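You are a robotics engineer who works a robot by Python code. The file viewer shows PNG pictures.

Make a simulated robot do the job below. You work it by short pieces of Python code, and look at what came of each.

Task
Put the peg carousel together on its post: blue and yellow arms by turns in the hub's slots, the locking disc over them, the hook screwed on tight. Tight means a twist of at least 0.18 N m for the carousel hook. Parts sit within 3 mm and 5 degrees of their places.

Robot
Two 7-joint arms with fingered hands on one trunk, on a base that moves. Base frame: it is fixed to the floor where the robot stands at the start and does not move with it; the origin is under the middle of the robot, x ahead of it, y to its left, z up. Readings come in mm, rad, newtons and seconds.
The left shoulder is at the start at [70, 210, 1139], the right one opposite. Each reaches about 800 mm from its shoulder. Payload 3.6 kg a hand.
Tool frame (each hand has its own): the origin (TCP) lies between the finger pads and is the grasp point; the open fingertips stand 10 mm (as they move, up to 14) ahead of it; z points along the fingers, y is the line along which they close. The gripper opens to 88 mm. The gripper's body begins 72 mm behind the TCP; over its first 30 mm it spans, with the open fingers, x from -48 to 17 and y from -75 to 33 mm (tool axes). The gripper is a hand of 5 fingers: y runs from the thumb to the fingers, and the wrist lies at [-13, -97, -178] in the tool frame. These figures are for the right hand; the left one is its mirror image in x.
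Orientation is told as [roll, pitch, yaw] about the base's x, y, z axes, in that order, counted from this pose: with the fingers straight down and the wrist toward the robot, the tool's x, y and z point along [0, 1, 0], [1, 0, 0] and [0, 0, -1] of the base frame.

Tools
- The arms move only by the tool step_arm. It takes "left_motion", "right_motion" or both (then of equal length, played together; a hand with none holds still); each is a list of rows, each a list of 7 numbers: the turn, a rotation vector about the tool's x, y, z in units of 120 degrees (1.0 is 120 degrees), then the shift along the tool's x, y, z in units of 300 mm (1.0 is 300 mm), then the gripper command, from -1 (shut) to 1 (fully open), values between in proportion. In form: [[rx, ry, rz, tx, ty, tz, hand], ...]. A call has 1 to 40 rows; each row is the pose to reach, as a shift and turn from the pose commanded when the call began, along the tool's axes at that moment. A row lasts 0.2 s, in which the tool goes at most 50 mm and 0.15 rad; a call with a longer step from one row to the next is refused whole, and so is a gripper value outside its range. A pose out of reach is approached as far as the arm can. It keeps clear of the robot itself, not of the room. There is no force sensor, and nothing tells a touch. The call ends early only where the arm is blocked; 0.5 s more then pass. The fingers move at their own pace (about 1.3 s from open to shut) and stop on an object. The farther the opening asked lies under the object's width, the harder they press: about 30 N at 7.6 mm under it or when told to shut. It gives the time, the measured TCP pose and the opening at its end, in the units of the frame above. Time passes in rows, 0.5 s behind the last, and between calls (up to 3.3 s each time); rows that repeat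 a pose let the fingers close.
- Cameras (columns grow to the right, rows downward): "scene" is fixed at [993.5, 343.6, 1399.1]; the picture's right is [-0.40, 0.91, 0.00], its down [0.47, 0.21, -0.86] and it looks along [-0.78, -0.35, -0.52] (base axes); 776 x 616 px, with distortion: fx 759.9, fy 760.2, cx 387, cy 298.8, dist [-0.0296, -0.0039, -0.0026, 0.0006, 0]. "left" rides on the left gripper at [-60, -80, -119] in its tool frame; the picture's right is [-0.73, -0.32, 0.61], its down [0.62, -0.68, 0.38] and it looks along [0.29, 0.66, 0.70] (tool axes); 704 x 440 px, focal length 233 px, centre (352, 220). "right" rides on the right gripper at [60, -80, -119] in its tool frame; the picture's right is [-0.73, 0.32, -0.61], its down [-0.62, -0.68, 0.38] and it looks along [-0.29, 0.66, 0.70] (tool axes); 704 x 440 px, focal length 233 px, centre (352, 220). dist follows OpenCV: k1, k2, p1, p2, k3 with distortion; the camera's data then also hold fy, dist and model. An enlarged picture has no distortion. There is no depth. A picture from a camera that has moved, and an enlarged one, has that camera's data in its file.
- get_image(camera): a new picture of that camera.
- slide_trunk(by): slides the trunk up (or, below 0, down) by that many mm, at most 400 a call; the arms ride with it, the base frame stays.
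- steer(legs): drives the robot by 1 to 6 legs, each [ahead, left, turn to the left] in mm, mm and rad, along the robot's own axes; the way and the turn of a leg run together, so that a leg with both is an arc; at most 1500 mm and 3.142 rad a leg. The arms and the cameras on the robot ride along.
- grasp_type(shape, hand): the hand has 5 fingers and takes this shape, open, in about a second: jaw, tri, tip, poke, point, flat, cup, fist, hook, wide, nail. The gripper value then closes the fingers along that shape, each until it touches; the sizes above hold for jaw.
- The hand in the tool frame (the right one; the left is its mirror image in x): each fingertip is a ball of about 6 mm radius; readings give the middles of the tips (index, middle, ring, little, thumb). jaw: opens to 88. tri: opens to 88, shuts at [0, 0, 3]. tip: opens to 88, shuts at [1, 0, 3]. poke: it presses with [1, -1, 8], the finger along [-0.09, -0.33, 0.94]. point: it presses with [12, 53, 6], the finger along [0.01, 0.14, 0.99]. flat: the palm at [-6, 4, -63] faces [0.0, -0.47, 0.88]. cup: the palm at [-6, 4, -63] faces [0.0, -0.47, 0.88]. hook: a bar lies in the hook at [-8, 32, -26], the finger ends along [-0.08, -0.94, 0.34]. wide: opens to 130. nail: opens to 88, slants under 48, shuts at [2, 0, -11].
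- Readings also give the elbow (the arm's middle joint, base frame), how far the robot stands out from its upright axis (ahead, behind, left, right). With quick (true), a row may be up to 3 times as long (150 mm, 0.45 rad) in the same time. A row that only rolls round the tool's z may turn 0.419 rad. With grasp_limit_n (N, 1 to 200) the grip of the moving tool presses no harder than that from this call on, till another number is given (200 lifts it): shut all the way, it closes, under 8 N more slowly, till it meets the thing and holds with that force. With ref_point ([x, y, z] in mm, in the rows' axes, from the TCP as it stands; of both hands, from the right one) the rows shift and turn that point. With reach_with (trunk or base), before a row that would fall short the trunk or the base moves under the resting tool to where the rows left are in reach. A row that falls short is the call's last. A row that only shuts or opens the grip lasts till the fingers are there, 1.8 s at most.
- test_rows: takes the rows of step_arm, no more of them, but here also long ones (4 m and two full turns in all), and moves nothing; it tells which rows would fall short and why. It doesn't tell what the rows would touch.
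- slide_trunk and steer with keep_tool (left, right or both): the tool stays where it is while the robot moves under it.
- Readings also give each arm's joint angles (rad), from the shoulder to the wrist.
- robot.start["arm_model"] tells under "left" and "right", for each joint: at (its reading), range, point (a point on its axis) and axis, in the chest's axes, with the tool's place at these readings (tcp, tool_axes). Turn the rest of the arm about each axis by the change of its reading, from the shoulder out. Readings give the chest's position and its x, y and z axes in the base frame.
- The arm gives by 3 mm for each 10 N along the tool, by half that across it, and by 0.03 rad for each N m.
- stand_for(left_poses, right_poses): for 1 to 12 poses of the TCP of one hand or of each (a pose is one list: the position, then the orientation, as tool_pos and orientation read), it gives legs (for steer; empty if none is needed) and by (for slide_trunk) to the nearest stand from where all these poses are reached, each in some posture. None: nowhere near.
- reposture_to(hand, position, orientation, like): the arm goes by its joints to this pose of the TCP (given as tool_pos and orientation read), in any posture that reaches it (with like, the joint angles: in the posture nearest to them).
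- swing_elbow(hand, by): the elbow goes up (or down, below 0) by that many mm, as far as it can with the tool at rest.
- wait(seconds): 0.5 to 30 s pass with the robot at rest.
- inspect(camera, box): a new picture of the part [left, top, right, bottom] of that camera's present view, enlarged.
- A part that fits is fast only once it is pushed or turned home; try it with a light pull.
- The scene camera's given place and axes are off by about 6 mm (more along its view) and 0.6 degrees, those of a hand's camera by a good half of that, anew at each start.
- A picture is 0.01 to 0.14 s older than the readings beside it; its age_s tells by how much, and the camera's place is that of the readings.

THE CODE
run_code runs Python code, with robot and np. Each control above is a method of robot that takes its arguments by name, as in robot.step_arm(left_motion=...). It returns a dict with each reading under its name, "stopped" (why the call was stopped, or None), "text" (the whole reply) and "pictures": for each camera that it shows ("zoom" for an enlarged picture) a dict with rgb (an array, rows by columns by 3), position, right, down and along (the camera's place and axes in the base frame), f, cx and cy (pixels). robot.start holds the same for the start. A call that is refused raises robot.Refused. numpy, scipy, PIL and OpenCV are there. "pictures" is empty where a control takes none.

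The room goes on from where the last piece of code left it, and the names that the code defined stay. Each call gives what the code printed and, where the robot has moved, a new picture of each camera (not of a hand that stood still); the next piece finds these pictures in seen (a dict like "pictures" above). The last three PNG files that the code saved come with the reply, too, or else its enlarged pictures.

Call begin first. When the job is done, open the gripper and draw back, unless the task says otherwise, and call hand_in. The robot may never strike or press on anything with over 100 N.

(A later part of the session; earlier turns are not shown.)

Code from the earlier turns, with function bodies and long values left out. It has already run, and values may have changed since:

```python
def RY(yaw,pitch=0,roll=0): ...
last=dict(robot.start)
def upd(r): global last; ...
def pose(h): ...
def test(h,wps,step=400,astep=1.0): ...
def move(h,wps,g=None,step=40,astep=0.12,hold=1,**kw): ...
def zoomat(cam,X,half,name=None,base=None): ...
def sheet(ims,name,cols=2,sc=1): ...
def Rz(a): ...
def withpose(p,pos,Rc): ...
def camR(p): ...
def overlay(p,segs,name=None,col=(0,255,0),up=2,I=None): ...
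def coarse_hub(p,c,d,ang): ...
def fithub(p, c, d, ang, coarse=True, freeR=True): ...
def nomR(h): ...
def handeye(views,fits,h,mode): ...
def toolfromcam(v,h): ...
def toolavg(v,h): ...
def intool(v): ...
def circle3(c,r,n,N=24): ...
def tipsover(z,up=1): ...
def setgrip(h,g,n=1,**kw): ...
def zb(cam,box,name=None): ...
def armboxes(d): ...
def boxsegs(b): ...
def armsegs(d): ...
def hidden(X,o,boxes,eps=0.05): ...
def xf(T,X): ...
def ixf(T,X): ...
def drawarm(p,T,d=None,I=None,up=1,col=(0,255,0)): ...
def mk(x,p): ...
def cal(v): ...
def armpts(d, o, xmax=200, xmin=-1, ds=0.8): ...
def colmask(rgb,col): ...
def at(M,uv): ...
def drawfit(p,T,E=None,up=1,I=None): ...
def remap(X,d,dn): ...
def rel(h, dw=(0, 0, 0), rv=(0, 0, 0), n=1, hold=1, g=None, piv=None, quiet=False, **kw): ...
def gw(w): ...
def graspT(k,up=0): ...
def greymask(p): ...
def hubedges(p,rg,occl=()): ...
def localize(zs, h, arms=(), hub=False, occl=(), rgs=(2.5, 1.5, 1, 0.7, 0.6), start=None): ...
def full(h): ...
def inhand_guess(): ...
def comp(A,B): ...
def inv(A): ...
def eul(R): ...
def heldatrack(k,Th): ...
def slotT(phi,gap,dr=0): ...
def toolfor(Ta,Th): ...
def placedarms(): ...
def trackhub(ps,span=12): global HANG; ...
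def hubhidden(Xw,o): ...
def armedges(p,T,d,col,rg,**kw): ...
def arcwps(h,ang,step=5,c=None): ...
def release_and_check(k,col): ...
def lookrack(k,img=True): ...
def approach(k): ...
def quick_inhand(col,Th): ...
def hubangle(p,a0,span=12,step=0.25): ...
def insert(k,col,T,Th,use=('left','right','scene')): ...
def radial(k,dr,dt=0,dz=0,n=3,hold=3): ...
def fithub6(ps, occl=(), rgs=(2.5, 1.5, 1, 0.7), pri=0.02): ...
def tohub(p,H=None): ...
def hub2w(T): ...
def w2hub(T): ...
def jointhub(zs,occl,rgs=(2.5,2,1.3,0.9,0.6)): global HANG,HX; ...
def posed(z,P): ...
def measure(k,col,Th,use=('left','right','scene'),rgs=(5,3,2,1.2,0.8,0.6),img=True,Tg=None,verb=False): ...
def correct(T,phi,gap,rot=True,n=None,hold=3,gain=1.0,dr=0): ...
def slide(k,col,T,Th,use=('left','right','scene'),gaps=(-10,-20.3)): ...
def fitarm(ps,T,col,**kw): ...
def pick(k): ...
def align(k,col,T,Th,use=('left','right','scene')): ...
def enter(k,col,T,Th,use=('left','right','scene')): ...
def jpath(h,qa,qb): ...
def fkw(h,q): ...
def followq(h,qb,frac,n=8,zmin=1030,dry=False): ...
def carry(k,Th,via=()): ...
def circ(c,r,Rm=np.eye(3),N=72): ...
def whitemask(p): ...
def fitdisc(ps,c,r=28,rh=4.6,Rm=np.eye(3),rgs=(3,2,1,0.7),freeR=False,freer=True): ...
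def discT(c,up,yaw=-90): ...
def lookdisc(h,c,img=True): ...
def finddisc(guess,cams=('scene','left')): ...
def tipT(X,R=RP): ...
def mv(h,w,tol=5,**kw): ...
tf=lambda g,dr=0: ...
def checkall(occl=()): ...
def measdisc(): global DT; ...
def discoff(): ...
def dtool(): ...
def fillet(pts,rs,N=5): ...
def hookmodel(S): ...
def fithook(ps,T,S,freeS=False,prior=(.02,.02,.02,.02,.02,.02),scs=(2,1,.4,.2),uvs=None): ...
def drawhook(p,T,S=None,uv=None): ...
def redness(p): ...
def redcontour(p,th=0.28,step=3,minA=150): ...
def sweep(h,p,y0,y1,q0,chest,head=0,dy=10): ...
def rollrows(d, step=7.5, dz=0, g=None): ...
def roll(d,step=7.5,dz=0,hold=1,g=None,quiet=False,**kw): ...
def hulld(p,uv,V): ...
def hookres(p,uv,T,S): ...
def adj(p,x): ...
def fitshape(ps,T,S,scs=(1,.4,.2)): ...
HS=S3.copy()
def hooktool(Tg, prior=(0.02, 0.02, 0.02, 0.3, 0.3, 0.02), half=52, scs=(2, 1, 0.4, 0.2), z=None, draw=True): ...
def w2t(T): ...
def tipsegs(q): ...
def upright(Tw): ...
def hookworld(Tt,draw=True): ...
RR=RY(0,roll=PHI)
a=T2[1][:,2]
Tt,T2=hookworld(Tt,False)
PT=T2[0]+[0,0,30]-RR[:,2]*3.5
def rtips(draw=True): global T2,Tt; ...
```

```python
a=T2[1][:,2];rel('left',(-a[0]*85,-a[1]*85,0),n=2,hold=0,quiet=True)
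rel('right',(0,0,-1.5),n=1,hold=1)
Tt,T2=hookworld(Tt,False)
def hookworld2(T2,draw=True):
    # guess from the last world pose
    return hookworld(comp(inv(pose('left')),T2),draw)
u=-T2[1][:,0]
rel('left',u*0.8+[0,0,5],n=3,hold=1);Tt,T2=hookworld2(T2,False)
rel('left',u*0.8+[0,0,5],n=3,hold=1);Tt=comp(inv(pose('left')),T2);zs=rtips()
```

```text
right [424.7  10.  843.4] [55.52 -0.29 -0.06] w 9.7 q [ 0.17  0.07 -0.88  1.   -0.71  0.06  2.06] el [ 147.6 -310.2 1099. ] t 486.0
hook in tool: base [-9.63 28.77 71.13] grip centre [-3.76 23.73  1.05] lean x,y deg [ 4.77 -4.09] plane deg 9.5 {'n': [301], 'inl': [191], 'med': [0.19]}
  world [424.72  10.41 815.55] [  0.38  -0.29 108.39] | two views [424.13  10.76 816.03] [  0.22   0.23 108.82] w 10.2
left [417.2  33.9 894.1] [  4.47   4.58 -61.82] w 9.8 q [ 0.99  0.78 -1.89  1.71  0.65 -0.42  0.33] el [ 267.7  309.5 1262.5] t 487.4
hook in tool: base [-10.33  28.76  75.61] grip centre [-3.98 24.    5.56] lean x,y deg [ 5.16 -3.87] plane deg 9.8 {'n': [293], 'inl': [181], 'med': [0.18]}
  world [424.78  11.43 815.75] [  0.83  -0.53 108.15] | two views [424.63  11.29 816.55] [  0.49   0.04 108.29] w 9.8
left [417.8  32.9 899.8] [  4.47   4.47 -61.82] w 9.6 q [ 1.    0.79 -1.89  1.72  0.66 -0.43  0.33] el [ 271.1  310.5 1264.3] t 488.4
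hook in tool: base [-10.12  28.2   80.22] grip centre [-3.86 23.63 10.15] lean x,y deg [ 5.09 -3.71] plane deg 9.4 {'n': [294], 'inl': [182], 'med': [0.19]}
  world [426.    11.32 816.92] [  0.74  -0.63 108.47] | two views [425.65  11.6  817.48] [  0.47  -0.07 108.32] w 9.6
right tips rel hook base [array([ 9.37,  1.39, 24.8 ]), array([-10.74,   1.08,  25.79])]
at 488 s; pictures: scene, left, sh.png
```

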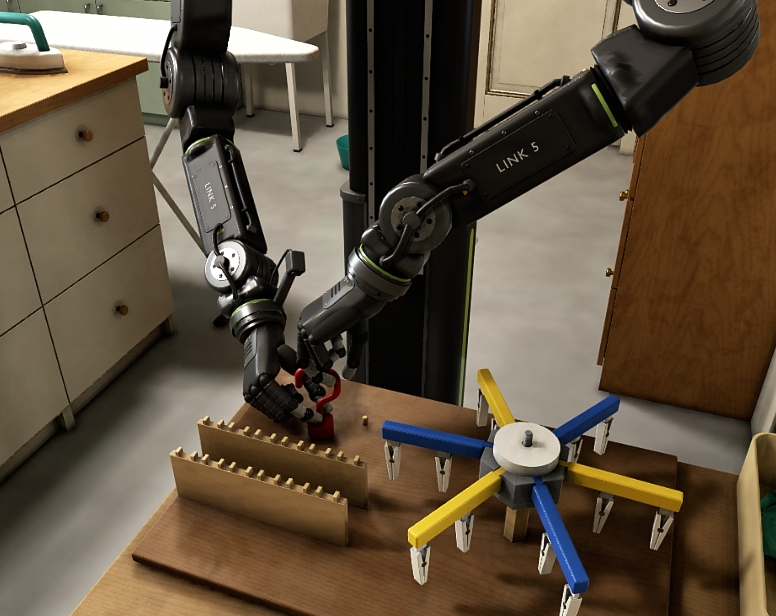

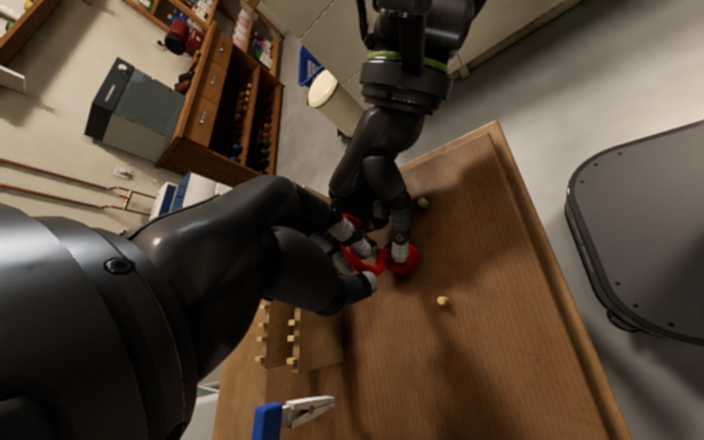

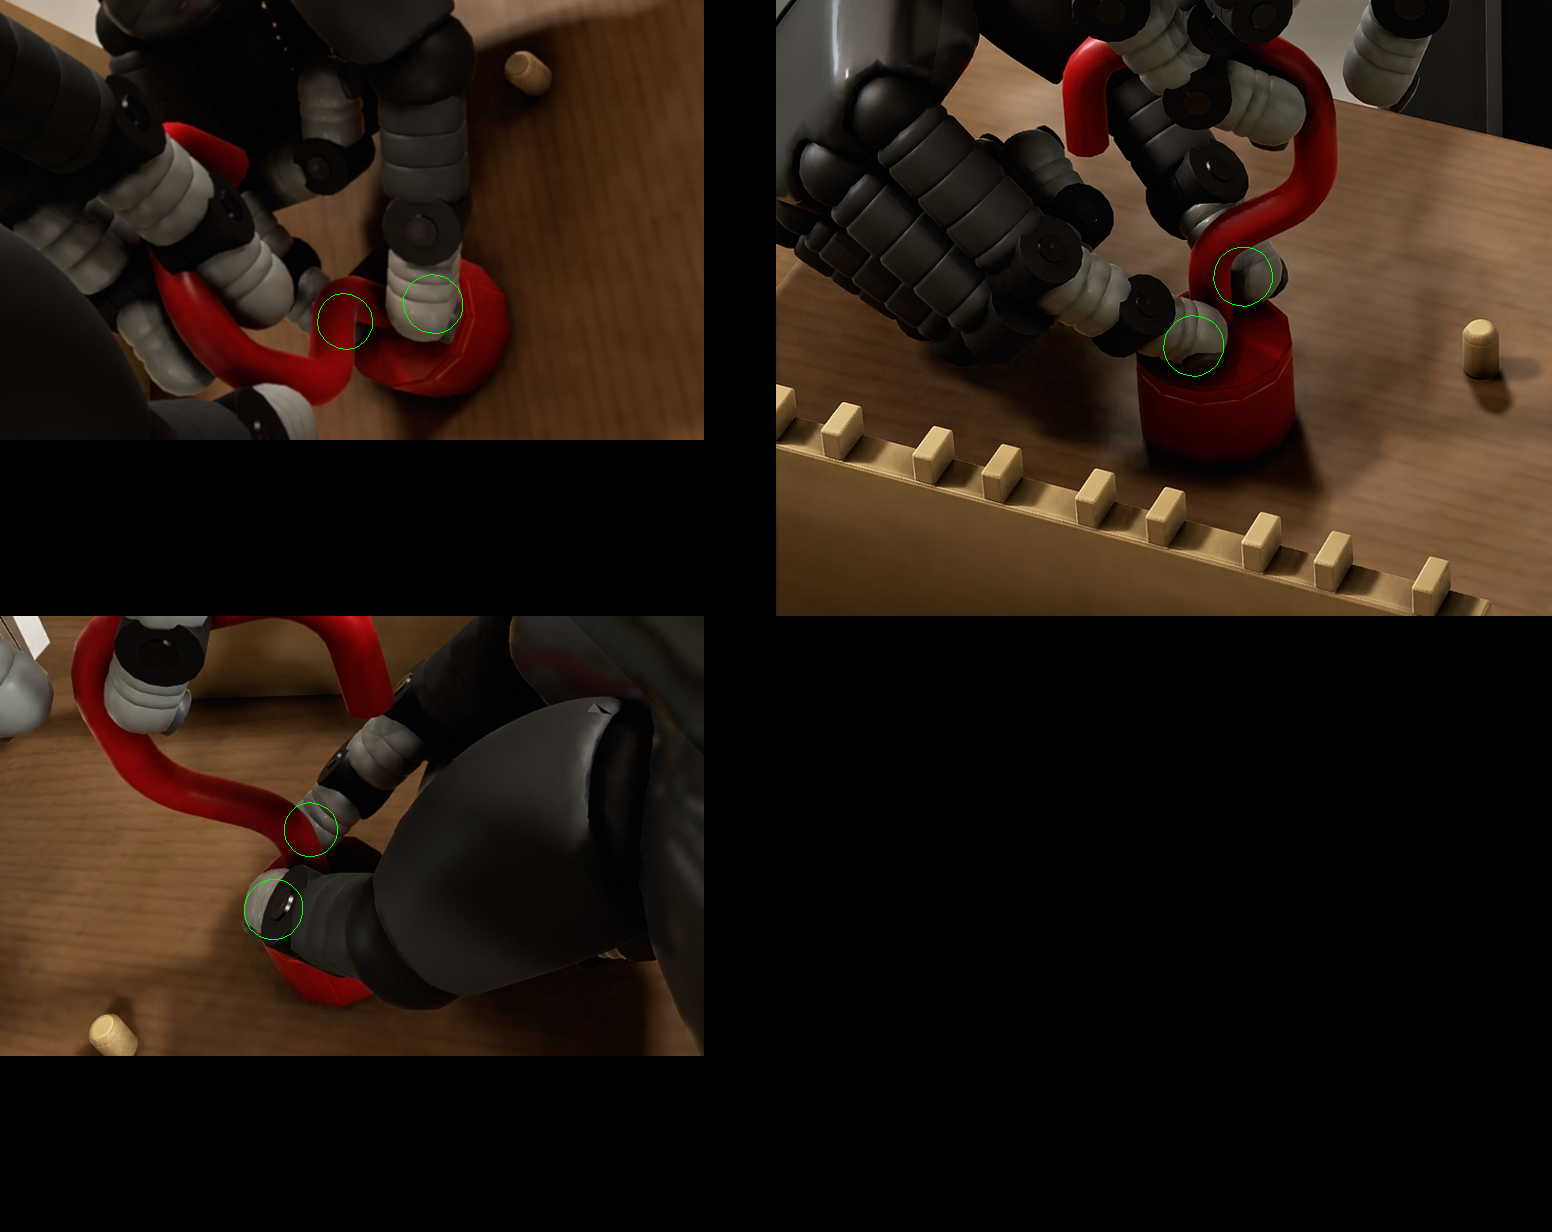

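```python
for i in range(3):
    rel('left',u*0.8+[0,0,5.5],n=3,hold=1);Tt,T2=hookworld2(T2,False)
    assert T2[0][2]<819.5 and T2[1][2,2]>0.995
Tt=comp(inv(pose('left')),T2);zs=rtips()
```

```text
left [418.6  31.9 903. ] [  4.47   4.58 -61.82] w 10.5 q [ 1.01  0.79 -1.89  1.74  0.67 -0.44  0.33] el [ 271.1  309.1 1268. ] t 489.5
hook in tool: base [-11.05  27.95  84.79] grip centre [-4.86 23.6  14.7 ] lean x,y deg [ 5.03 -3.53] plane deg 9.6 {'n': [267], 'inl': [155], 'med': [0.25]}
  world [424.41  10.62 816.25] [  0.78  -0.93 108.31] | two views [424.25  10.8  816.13] [  0.52  -0.34 108.01] w 10.5
left [417.5  29.2 910.3] [  4.47   4.41 -61.82] w 9.4 q [ 1.02  0.8  -1.89  1.76  0.67 -0.45  0.33] el [ 271.5  313.8 1272.7] t 491.0
hook in tool: base [-10.61  27.27  92.  ] grip centre [-3.71 22.57 22.  ] lean x,y deg [ 5.61 -3.82] plane deg 9.0 {'n': [267], 'inl': [150], 'med': [0.29]}
  world [424.84  10.06 815.85] [  1.29  -0.43 108.91] | two views [424.31  10.57 815.95] [  0.7    0.08 109.13] w 9.4
left [419.   28.7 916.1] [  4.47   4.41 -61.82] w 9.4 q [ 1.03  0.81 -1.89  1.77  0.68 -0.46  0.33] el [ 271.   313.4 1273. ] t 492.1
hook in tool: base [-11.58  26.14  97.11] grip centre [-5.76 21.1  27.03] lean x,y deg [ 4.73 -4.1 ] plane deg 8.7 {'n': [273], 'inl': [165], 'med': [0.24]}
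  world [424.38  10.52 816.96] [  0.35  -0.26 109.17] | two views [424.52  10.73 816.18] [  0.23   0.09 108.94] w 9.4
hook in tool: base [-11.55  26.16  96.99] grip centre [-5.79 21.03 26.91] lean x,y deg [ 4.68 -4.17] plane deg 8.7 {'n': [273], 'inl': [172], 'med': [0.2]}
  world [424.41  10.51 817.08] [  0.29  -0.2  109.24] | two views [424.56  10.73 816.23] [  0.24   0.12 108.98] w 9.4
right tips rel hook base [array([ 9.45,  1.07, 26.46]), array([-9.55,  1.61, 26.25])]
at 492 s; pictures: scene, left, sh.png
```

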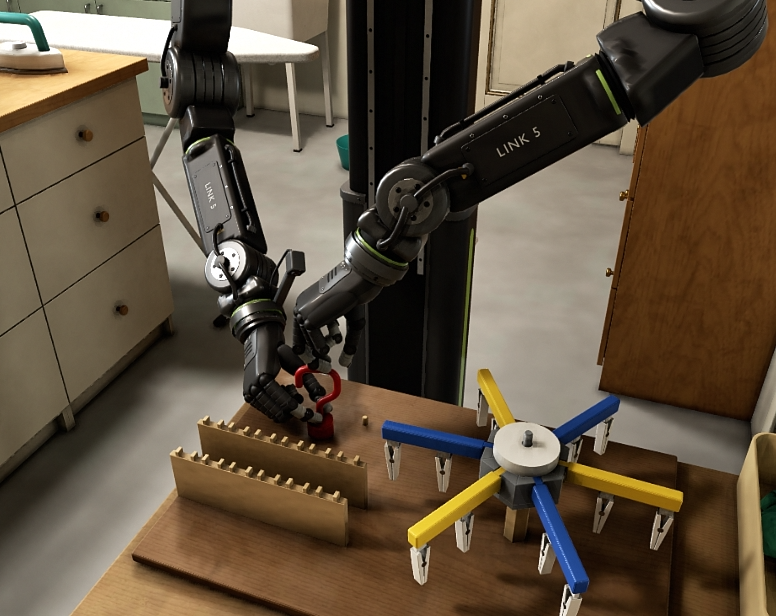

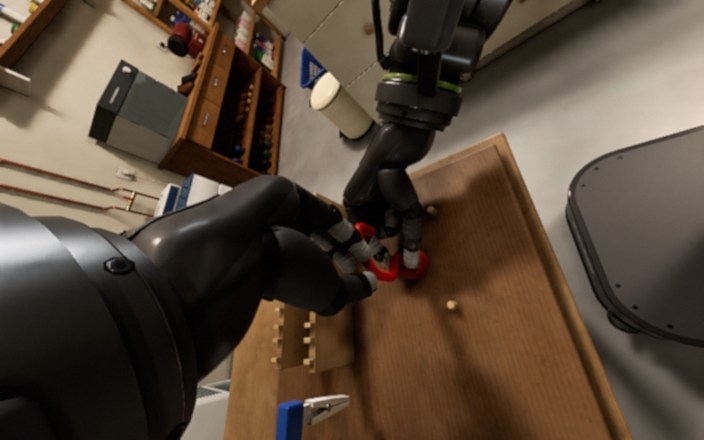

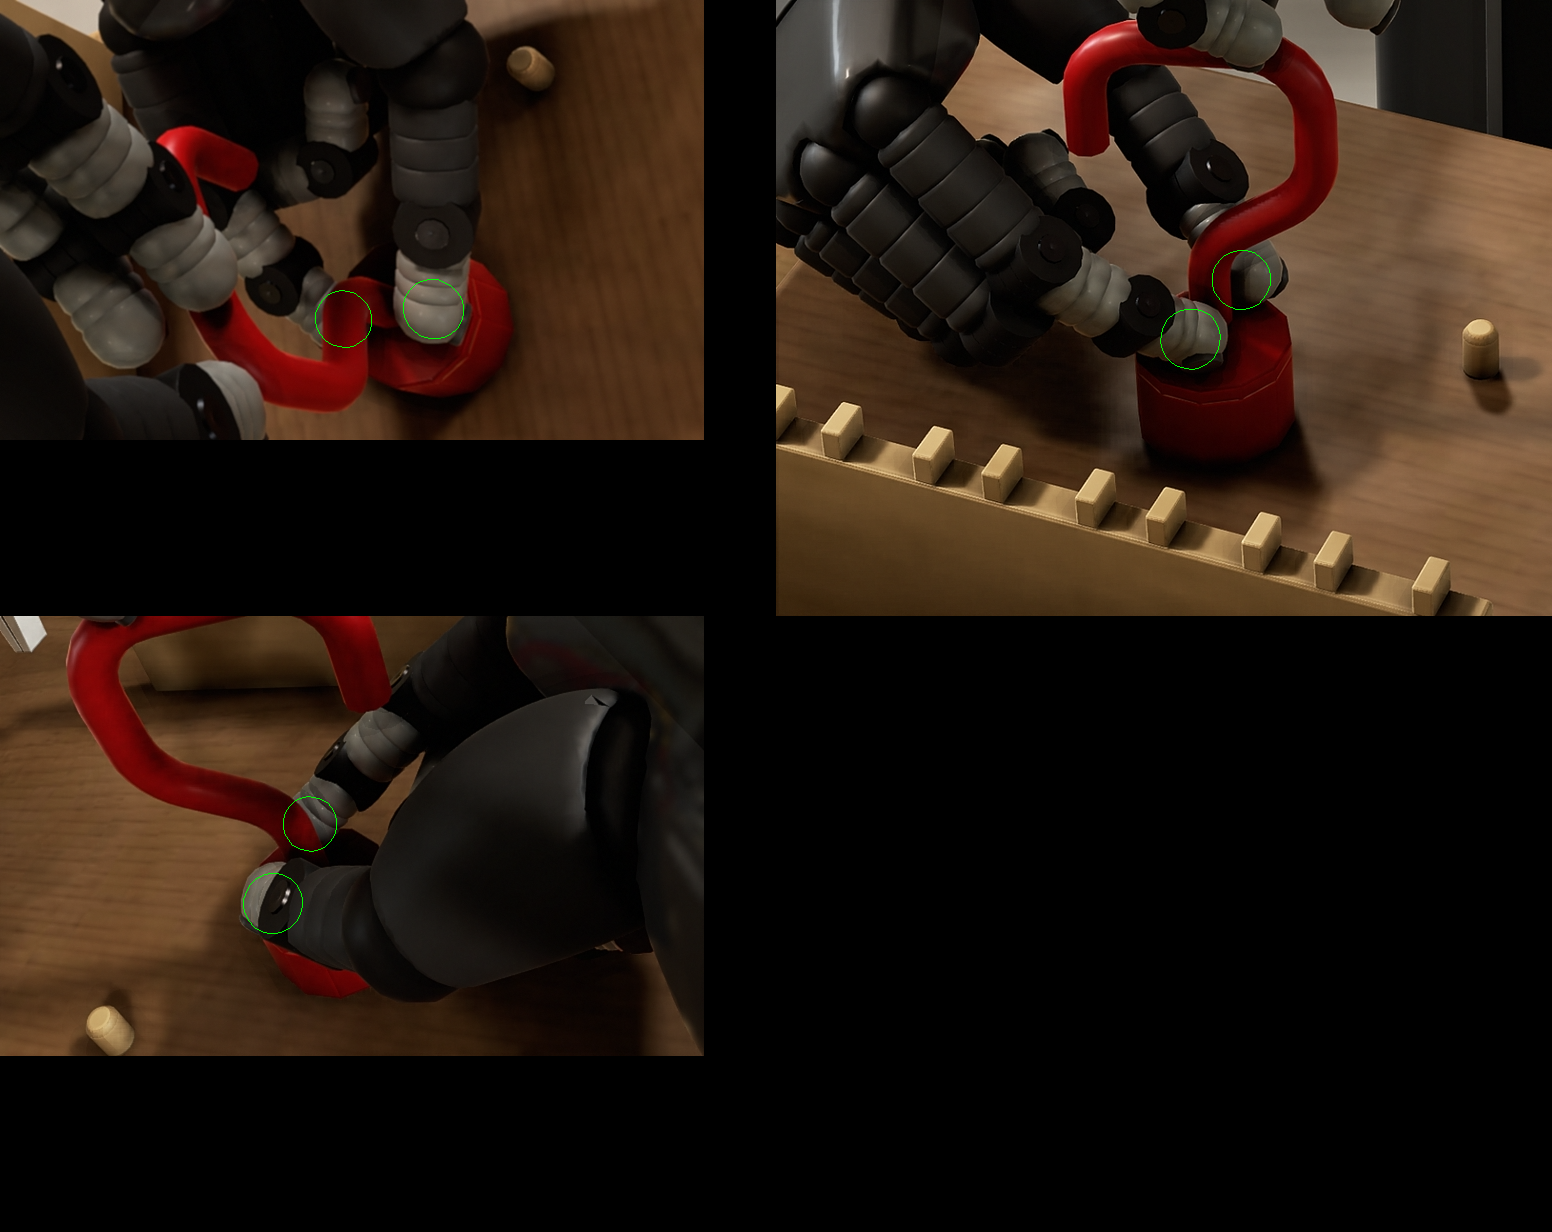

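```python
rel('left',(0,8,45),n=4,hold=1)
rel('right',(0,0,2.5),n=2,hold=0,quiet=True)
setgrip('right',gw(18),n=1)
rel('right',(0,0,4),n=2,hold=0,g=gw(30),quiet=True)
Tt,T2=hookworld2(T2,False)
p,R=pose('right');mv('right',(p-RR[:,2]*25,RR),step=10,hold=0);mv('right',(p-RR[:,2]*130,RR),step=25)
Tt,T2=hookworld2(T2)
```

```text
left [420.   38.2 961.7] [  4.47   4.47 -61.82] w 13.8 q [ 1.13  0.89 -1.9   1.91  0.77 -0.53  0.29] el [ 266.3  330.2 1299.6] t 493.5
right [424.2   9.6 842. ] [55.12  0.   -0.11] w 19.7 q [ 0.17  0.08 -0.9   1.01 -0.71  0.04  2.07] el [ 151.7 -312.4 1099.3] t 495.7
  tips [[0.4, 16.4, 2.3], [-7.1, -2.7, -40.3], [-20.7, -4.6, -47.4], [-30.8, -6.5, -51.1], [0.0, -16.0, 2.9]]
hook in tool: base [-20.03  36.06 139.22] grip centre [-14.99  30.93  69.08] lean x,y deg [ 4.1  -4.17] plane deg 8.0 {'n': [274], 'inl': [188], 'med': [0.22]}
  world [424.46  11.69 818.15] [ -0.27  -0.3  109.91] | two views [424.93  11.16 816.88] [ -0.11  -0.12 109.11] w 13.8
right [423.7  -9.9 859.4] [54.95  0.06  0.23] w 29.4 q [ 0.22  0.21 -1.03  1.17 -0.62 -0.05  2.14] el [ 157.1 -352.4 1102.2] t 497.4
  off by [ 1.6  -1.88 -1.06] 
right [ 427.5 -100.8  919.8] [54.95  0.06  0.23] w 29.3 q [ 0.33  0.6  -1.2   1.57 -0.48 -0.17  2.28] el [ 174.7 -461.1 1146.4] t 498.9
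  off by [-2.2   3.01 -1.24] 
hook in tool: base [-20.03  36.19 141.48] grip centre [-14.65  31.09  71.37] lean x,y deg [ 4.38 -4.14] plane deg 8.5 {'n': [267], 'inl': [264], 'med': [0.1]}
  world [424.48   9.7  815.96] [ -0.    -0.37 109.4 ] | two views [424.03  10.17 816.01] [  0.1    0.24 109.47] w 13.8
at 499 s; pictures: scene, right, left, sh.png
```

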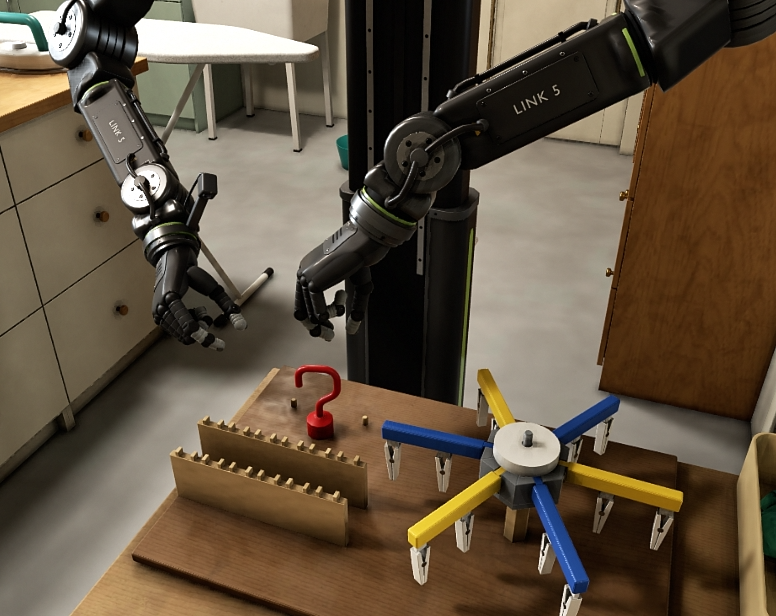

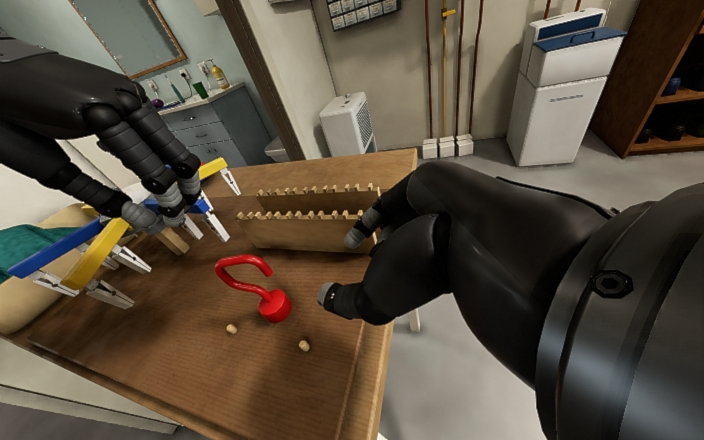

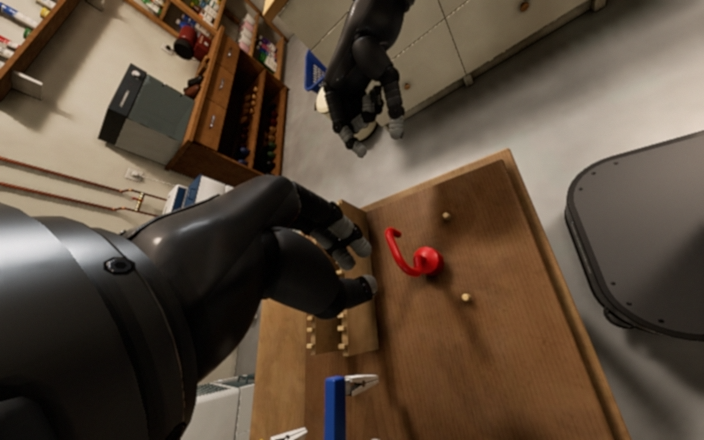

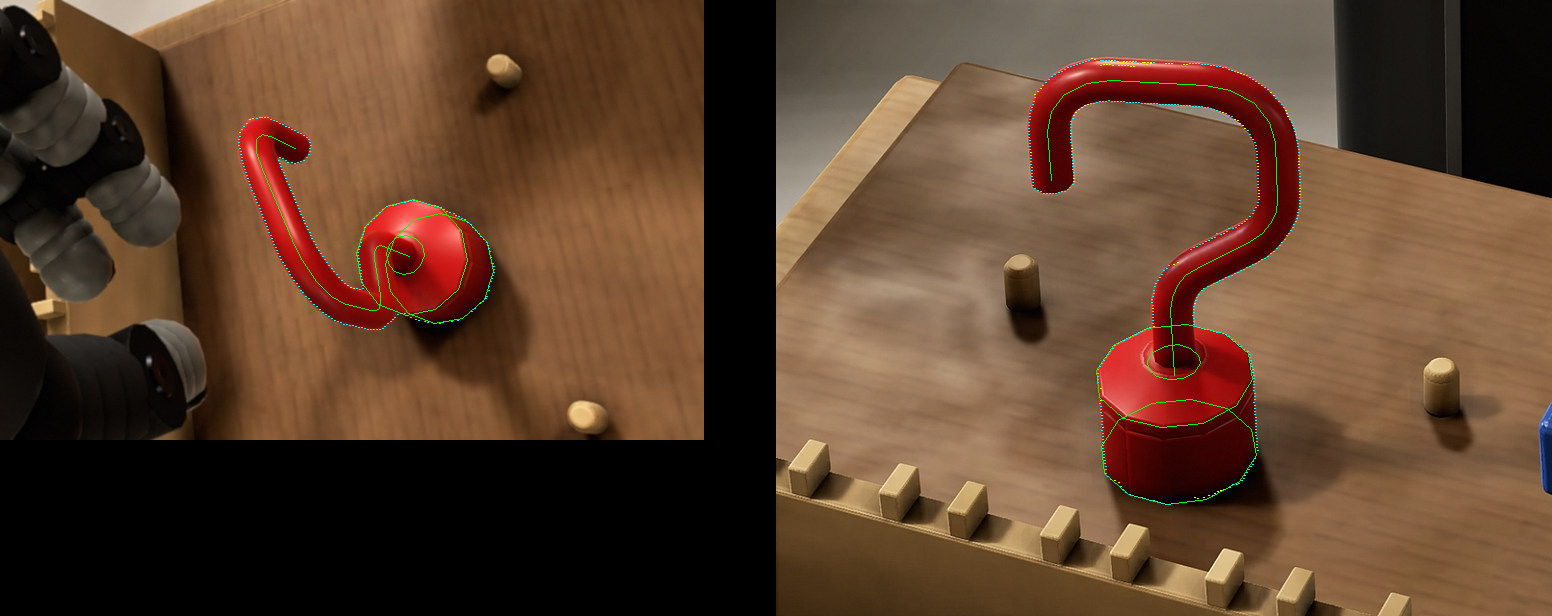

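```python
wps=[(np.array([425,-190,1000.]),RY(12,roll=28)),(np.array([420,-290,1060.]),RY(30))]
t=test('right',wps,step=35,astep=.12)['text'];print(t[:150]);assert t.startswith('every')
move('right',wps,step=30,astep=.1)
TH=(np.array([424.2,10,816.2]),Rz(109.4))
w=(TH[0]+[0,0,130],RY(19.4))
t=test('left',[w],step=35,astep=.1)['text'];print(t[:150]);assert t.startswith('every')
mv('left',w,step=30,astep=.1,g=gw(34),hold=2)
print(last['left_fingertips'])
def hooktool(Tg,prior=(.02,.02,.02,.3,.3,.02),half=52,scs=(2,1,.4,.2),z=None,draw=True):
    if z is None:
        p,R=pose('left');z=zoomat('left',p+R@(Tg[0]+Tg[1]@[0,0,52]),half)
    q=intool(z);T,_,info=fithook([q],Tg,HS,prior=prior,scs=scs)
    T_g=T[0]+T[1]@[0,0,HS[3]];ax=T[1][:,2];u=T[1][:,0]
    print('in tool: base',T[0],'bar',T_g,'lean',np.degrees(ax[:2]),'twist',round(np.degrees(np.arctan2(u[1],u[0])),1),info['inl'],info['n'],info['med'])
    return T,z,(drawhook(q,T) if draw else None)
Tt,z,I=hooktool(w2t(TH));I.save('a.png')
```

```text
every row is in reach
right fingertips at the last pose, as now bent (base frame): [[435.0, -279.0, 1056.0], [419.0, -297.0, 1099.0], [424.0, -310.0, 
right [ 417.3 -289.9 1057.4] [ 0.34  0.11 29.85] w 29.3 q [ 1.56  1.15 -2.19  2.26  0.48 -0.68  1.13] el [ 228.4 -579.6 1378.1] t 502.1
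  off by [ 2.7 -0.1  2.6] 
every row is in reach
left fingertips at the last pose, as now bent (base frame): [[436.0, 7.0, 942.0], [430.0, 21.0, 942.0], [410.0, 27.0, 991.0], [4
left [423.3   9.3 945.4] [-0.29 -0.11 19.25] w 35.2 q [ 1.2   0.5  -2.13  1.92  0.35 -1.41  2.23] el [ 333.5  238.  1282.7] t 505.7
[[-8.3, 22.5, 2.9], [7.8, 22.5, 3.3], [20.5, -5.8, -45.6], [30.2, -7.3, -52.4], [0.0, -24.1, 2.1]]
in tool: base [  1.78   1.86 130.  ] bar [ 1.21  2.39 42.41] lean [-0.37  0.34] twist 0.1 [304] [329] [0.1]
at 506 s; pictures: scene, right, left, a.png
```

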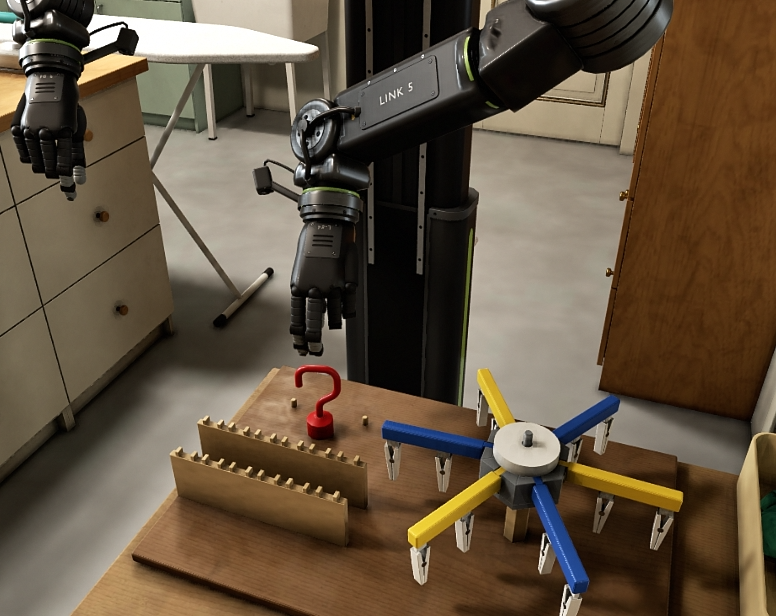

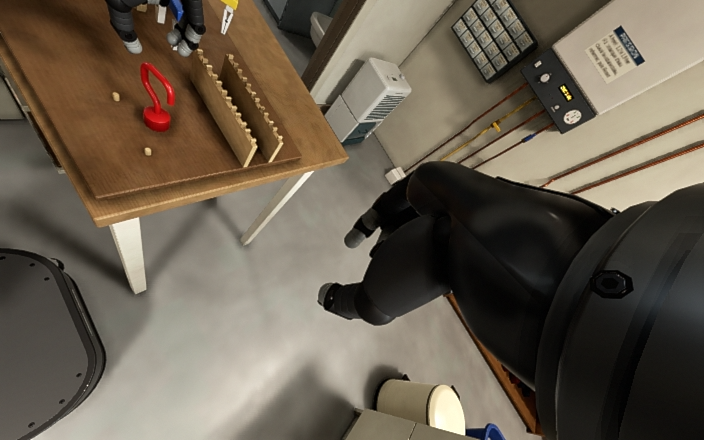

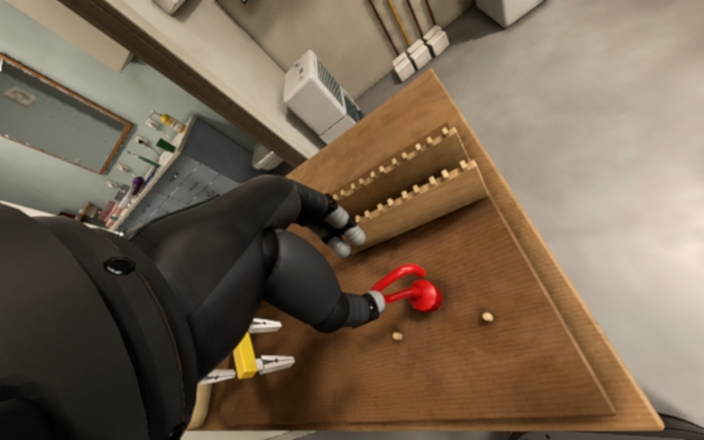

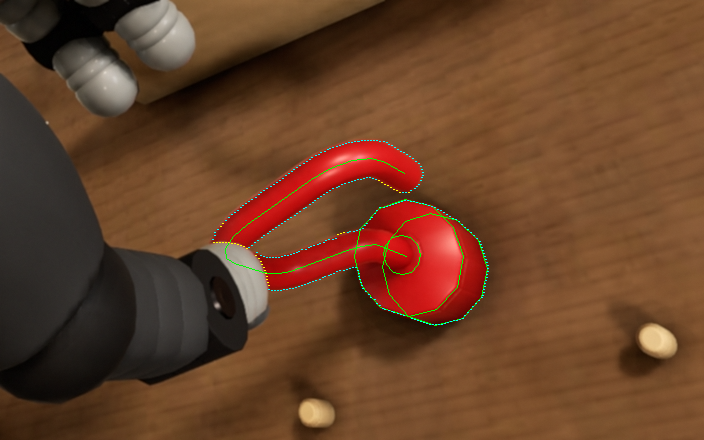

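```python
BAR=np.array([0,-0.6,1.8])
def barof(Tt): return Tt[0]+Tt[1]@[0,0,HS[3]]
p,R=pose('left');d=R@(barof(Tt)-BAR)
print(test('left',[(p+d,R)],step=20)['text'][:200])
rel('left',d,n=4,hold=2)
setgrip('left',gw(18),n=1,grasp_limit_n=6)
Tt,z,I=hooktool(w2t(TH));zs_=zoomat('scene',TH[0]+[0,0,75],40);zr=zoomat('right',TH[0]+[0,0,75],40)
sheet([I,zs_['rgb'],zr['rgb']],'sh.png')
```

```text
every row is in reach
left fingertips at the last pose, as now bent (base frame): [[449.0, 12.0, 902.0], [444.0, 27.0, 902.0], [412.0, 30.0, 951.0], [408.0, 38.0, 957.0], [402.0, 4.0, 903.0]]
left [424.6  10.9 904.6] [-0.17  0.06 19.19] w 35.2 q [ 1.12  0.46 -2.15  1.79  0.29 -1.33  2.25] el [ 326.8  224.8 1261.4] t 507.7
left [424.6  11.  904.7] [-0.17  0.06 19.19] w 18.8 q [ 1.12  0.46 -2.15  1.79  0.29 -1.33  2.25] el [ 326.8  224.8 1261.4] t 509.3
  tips [[-6.2, 13.5, 2.7], [6.9, 14.7, 2.5], [20.5, -5.8, -45.6], [31.1, -7.0, -52.2], [-0.5, -14.3, 1.9]]
in tool: base [-0.32  0.   88.77] bar [-0.55  0.36  1.18] lean [-0.14  0.23] twist -0.1 [266] [290] [0.08]
at 509 s; pictures: scene, left, sh.png
```

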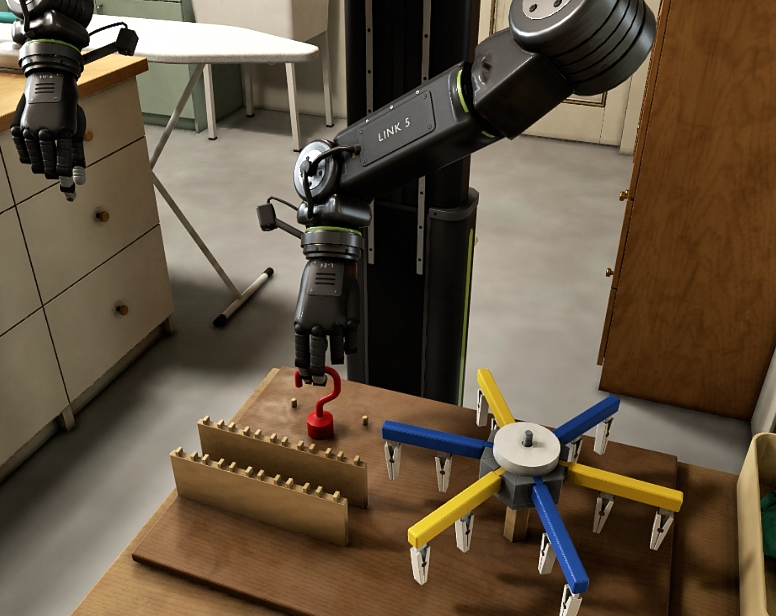

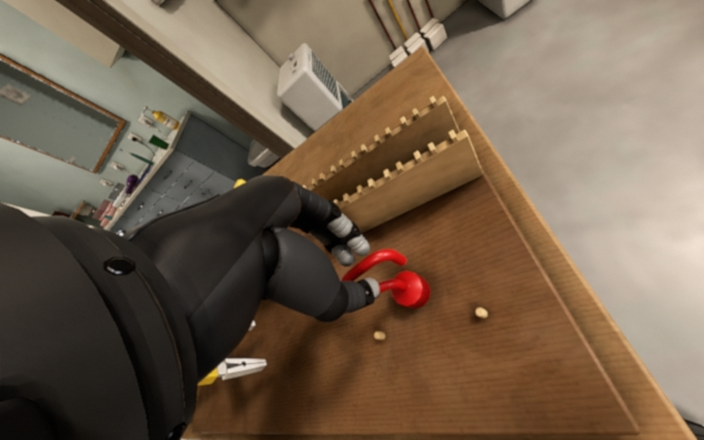

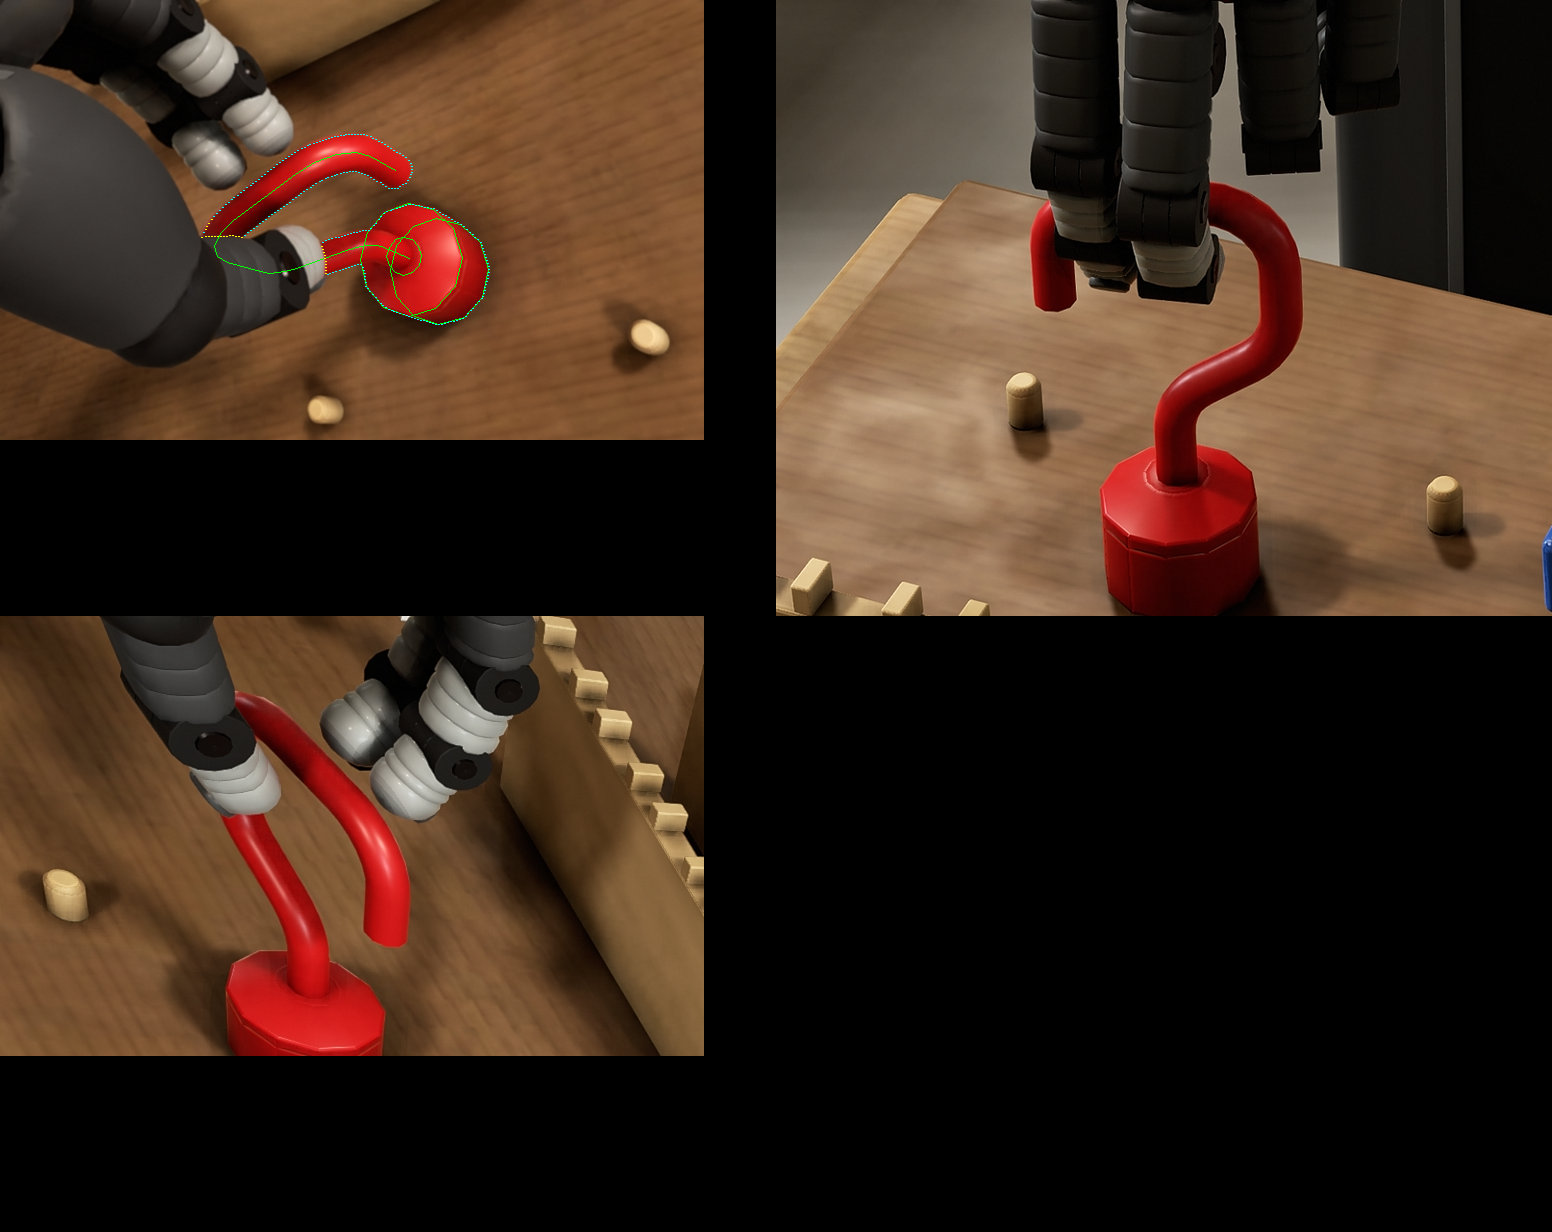

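```python
p,R=pose('left');rel('left',R@np.array([-0.4,0.6,-0.6]),n=1,hold=1,quiet=True)
setgrip('left',-1,n=1,grasp_limit_n=6)
Tt,z,I=hooktool(Tt)
upd(robot.wait(seconds=1));Tt,z,I=hooktool(Tt,prior=(.02,)*6);print(last['left_gripper_width'],last['left_fingertips'])
zr=zoomat('right',TH[0]+[0,0,75],40)
sheet([I,zr['rgb']],'sh.png')
```

```text
left [424.8  11.  904.7] [-0.17  0.06 19.19] w 0.3 q [ 1.12  0.46 -2.15  1.79  0.3  -1.33  2.25] el [ 326.9  228.3 1261.8] t 511.5
  tips [[-8.4, 4.8, 3.9], [6.0, 5.7, 3.8], [21.5, -6.0, -49.5], [30.0, -6.5, -55.0], [-0.1, -11.7, 3.2]]
in tool: base [-3.76 -0.48 89.02] bar [-1.21 -1.6   1.47] lean [ 1.67 -0.73] twist 0.1 [272] [313] [0.08]
in tool: base [-3.86 -0.56 88.89] bar [-1.13 -2.13  1.35] lean [ 1.79 -1.03] twist 0.1 [266] [308] [0.07]
0.3 [[-8.4, 4.8, 3.9], [7.1, 5.4, 4.4], [21.0, -5.0, -53.7], [31.2, -4.9, -58.6], [-0.1, -11.7, 3.2]]
at 513 s; pictures: scene, left, sh.png
```

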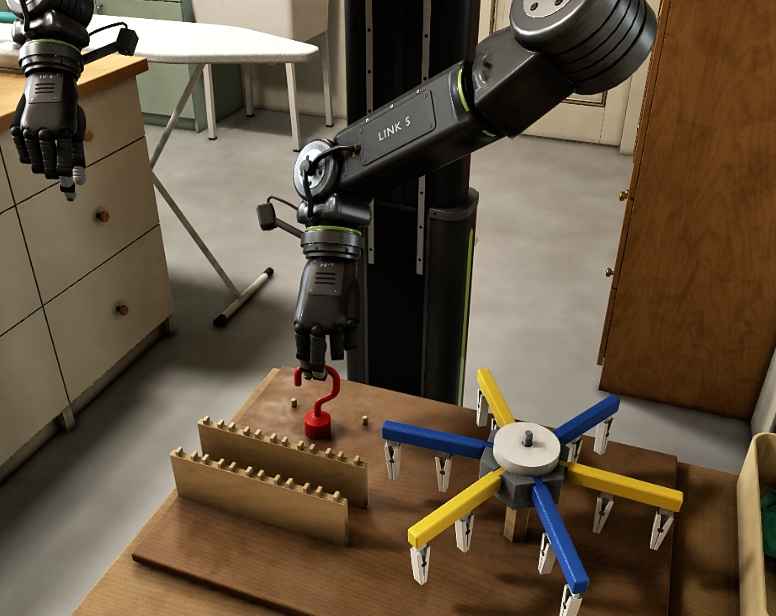

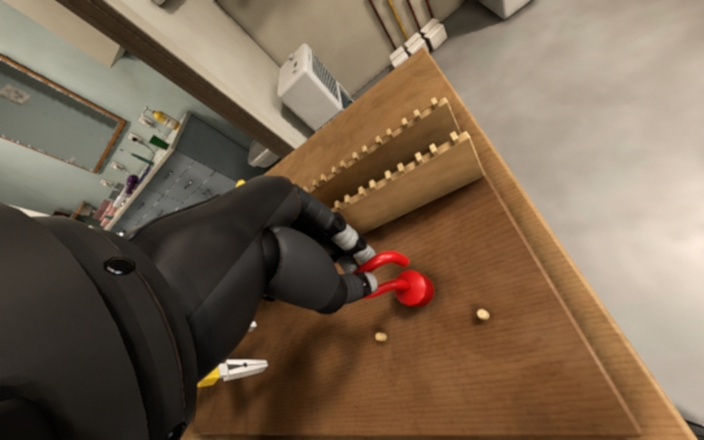

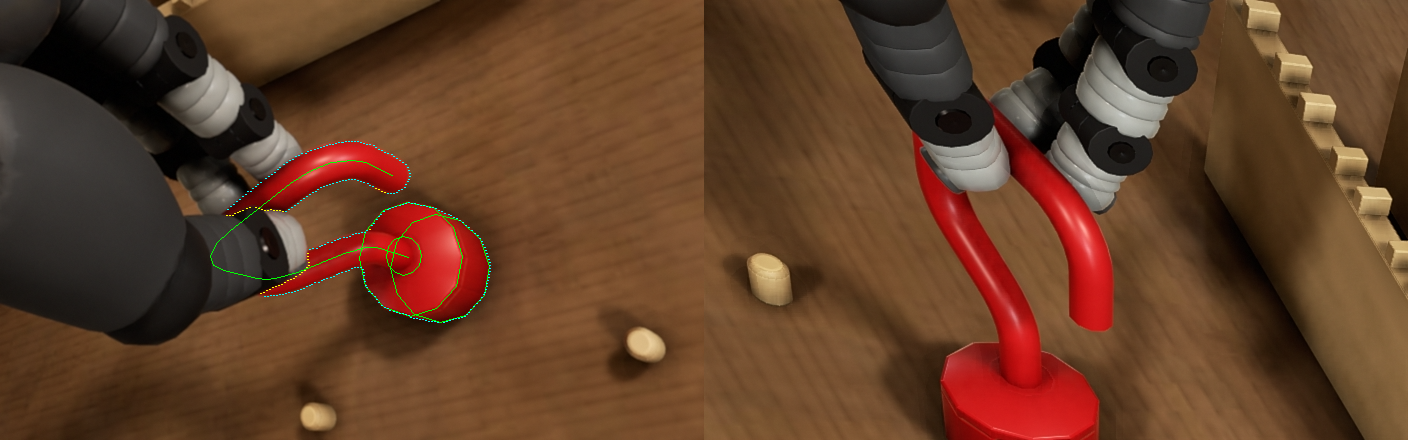

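```python
FREE=(.02,)*6
setgrip('left',-1,n=2,grasp_limit_n=10);Tt,z,I=hooktool(Tt,FREE)
rel('left',(0,0,4),n=2,hold=1);Tt,z,I=hooktool(Tt,FREE)
for i in range(3):
    upd(robot.wait(seconds=2));Tt,z,I=hooktool(Tt,FREE);print(last['left_gripper_width'],last['left_fingertips'])
zr=zoomat('right',TH[0]+[0,0,75],40)
sheet([I,zr['rgb']],'sh.png')
```

```text
left [424.8  11.2 904.5] [-0.17  0.11 19.19] w 0.4 q [ 1.12  0.46 -2.15  1.79  0.3  -1.33  2.25] el [ 326.9  228.3 1261.8] t 513.1
  tips [[-6.5, 5.0, 4.3], [5.9, 5.0, 2.8], [21.0, -3.8, -55.1], [31.2, -4.9, -58.6], [-1.2, -10.9, 2.7]]
in tool: base [-3.48 -0.07 89.05] bar [-1.2  -2.05  1.51] lean [ 1.49 -1.29] twist -1.9 [267] [310] [0.09]
left [426.8  12.  909.4] [-0.11  0.06 19.37] w 0.2 q [ 1.13  0.47 -2.15  1.8   0.3  -1.34  2.25] el [ 326.   225.  1265.4] t 513.9
in tool: base [-3.36  4.42 88.86] bar [-1.14 -2.06  1.53] lean [ 1.45 -4.24] twist -4.3 [258] [301] [0.07]
in tool: base [-5.72  3.24 88.81] bar [-0.8  -1.98  1.51] lean [ 3.22 -3.42] twist -2.4 [264] [305] [0.08]
0.2 [[-8.3, 4.7, 4.0], [7.7, 5.5, 3.9], [21.0, -3.8, -55.1], [31.2, -4.9, -58.6], [-1.5, -10.0, 2.8]]
in tool: base [-2.31  1.78 89.58] bar [ 0.01 -1.67  2.08] lean [ 1.52 -2.26] twist -1.9 [264] [306] [0.08]
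0.0 [[-6.5, 4.7, 4.1], [7.7, 5.5, 3.9], [21.0, -3.8, -55.1], [31.2, -4.9, -58.6], [-0.3, -10.3, 2.3]]
in tool: base [-2.36  1.73 89.53] bar [-0.   -1.73  2.04] lean [ 1.54 -2.26] twist -1.8 [267] [308] [0.08]
0.0 [[-6.5, 4.7, 4.1], [6.8, 6.3, 4.5], [21.0, -3.8, -55.1], [31.2, -4.9, -58.6], [-0.3, -10.3, 2.3]]
at 520 s; pictures: scene, left, sh.png
```

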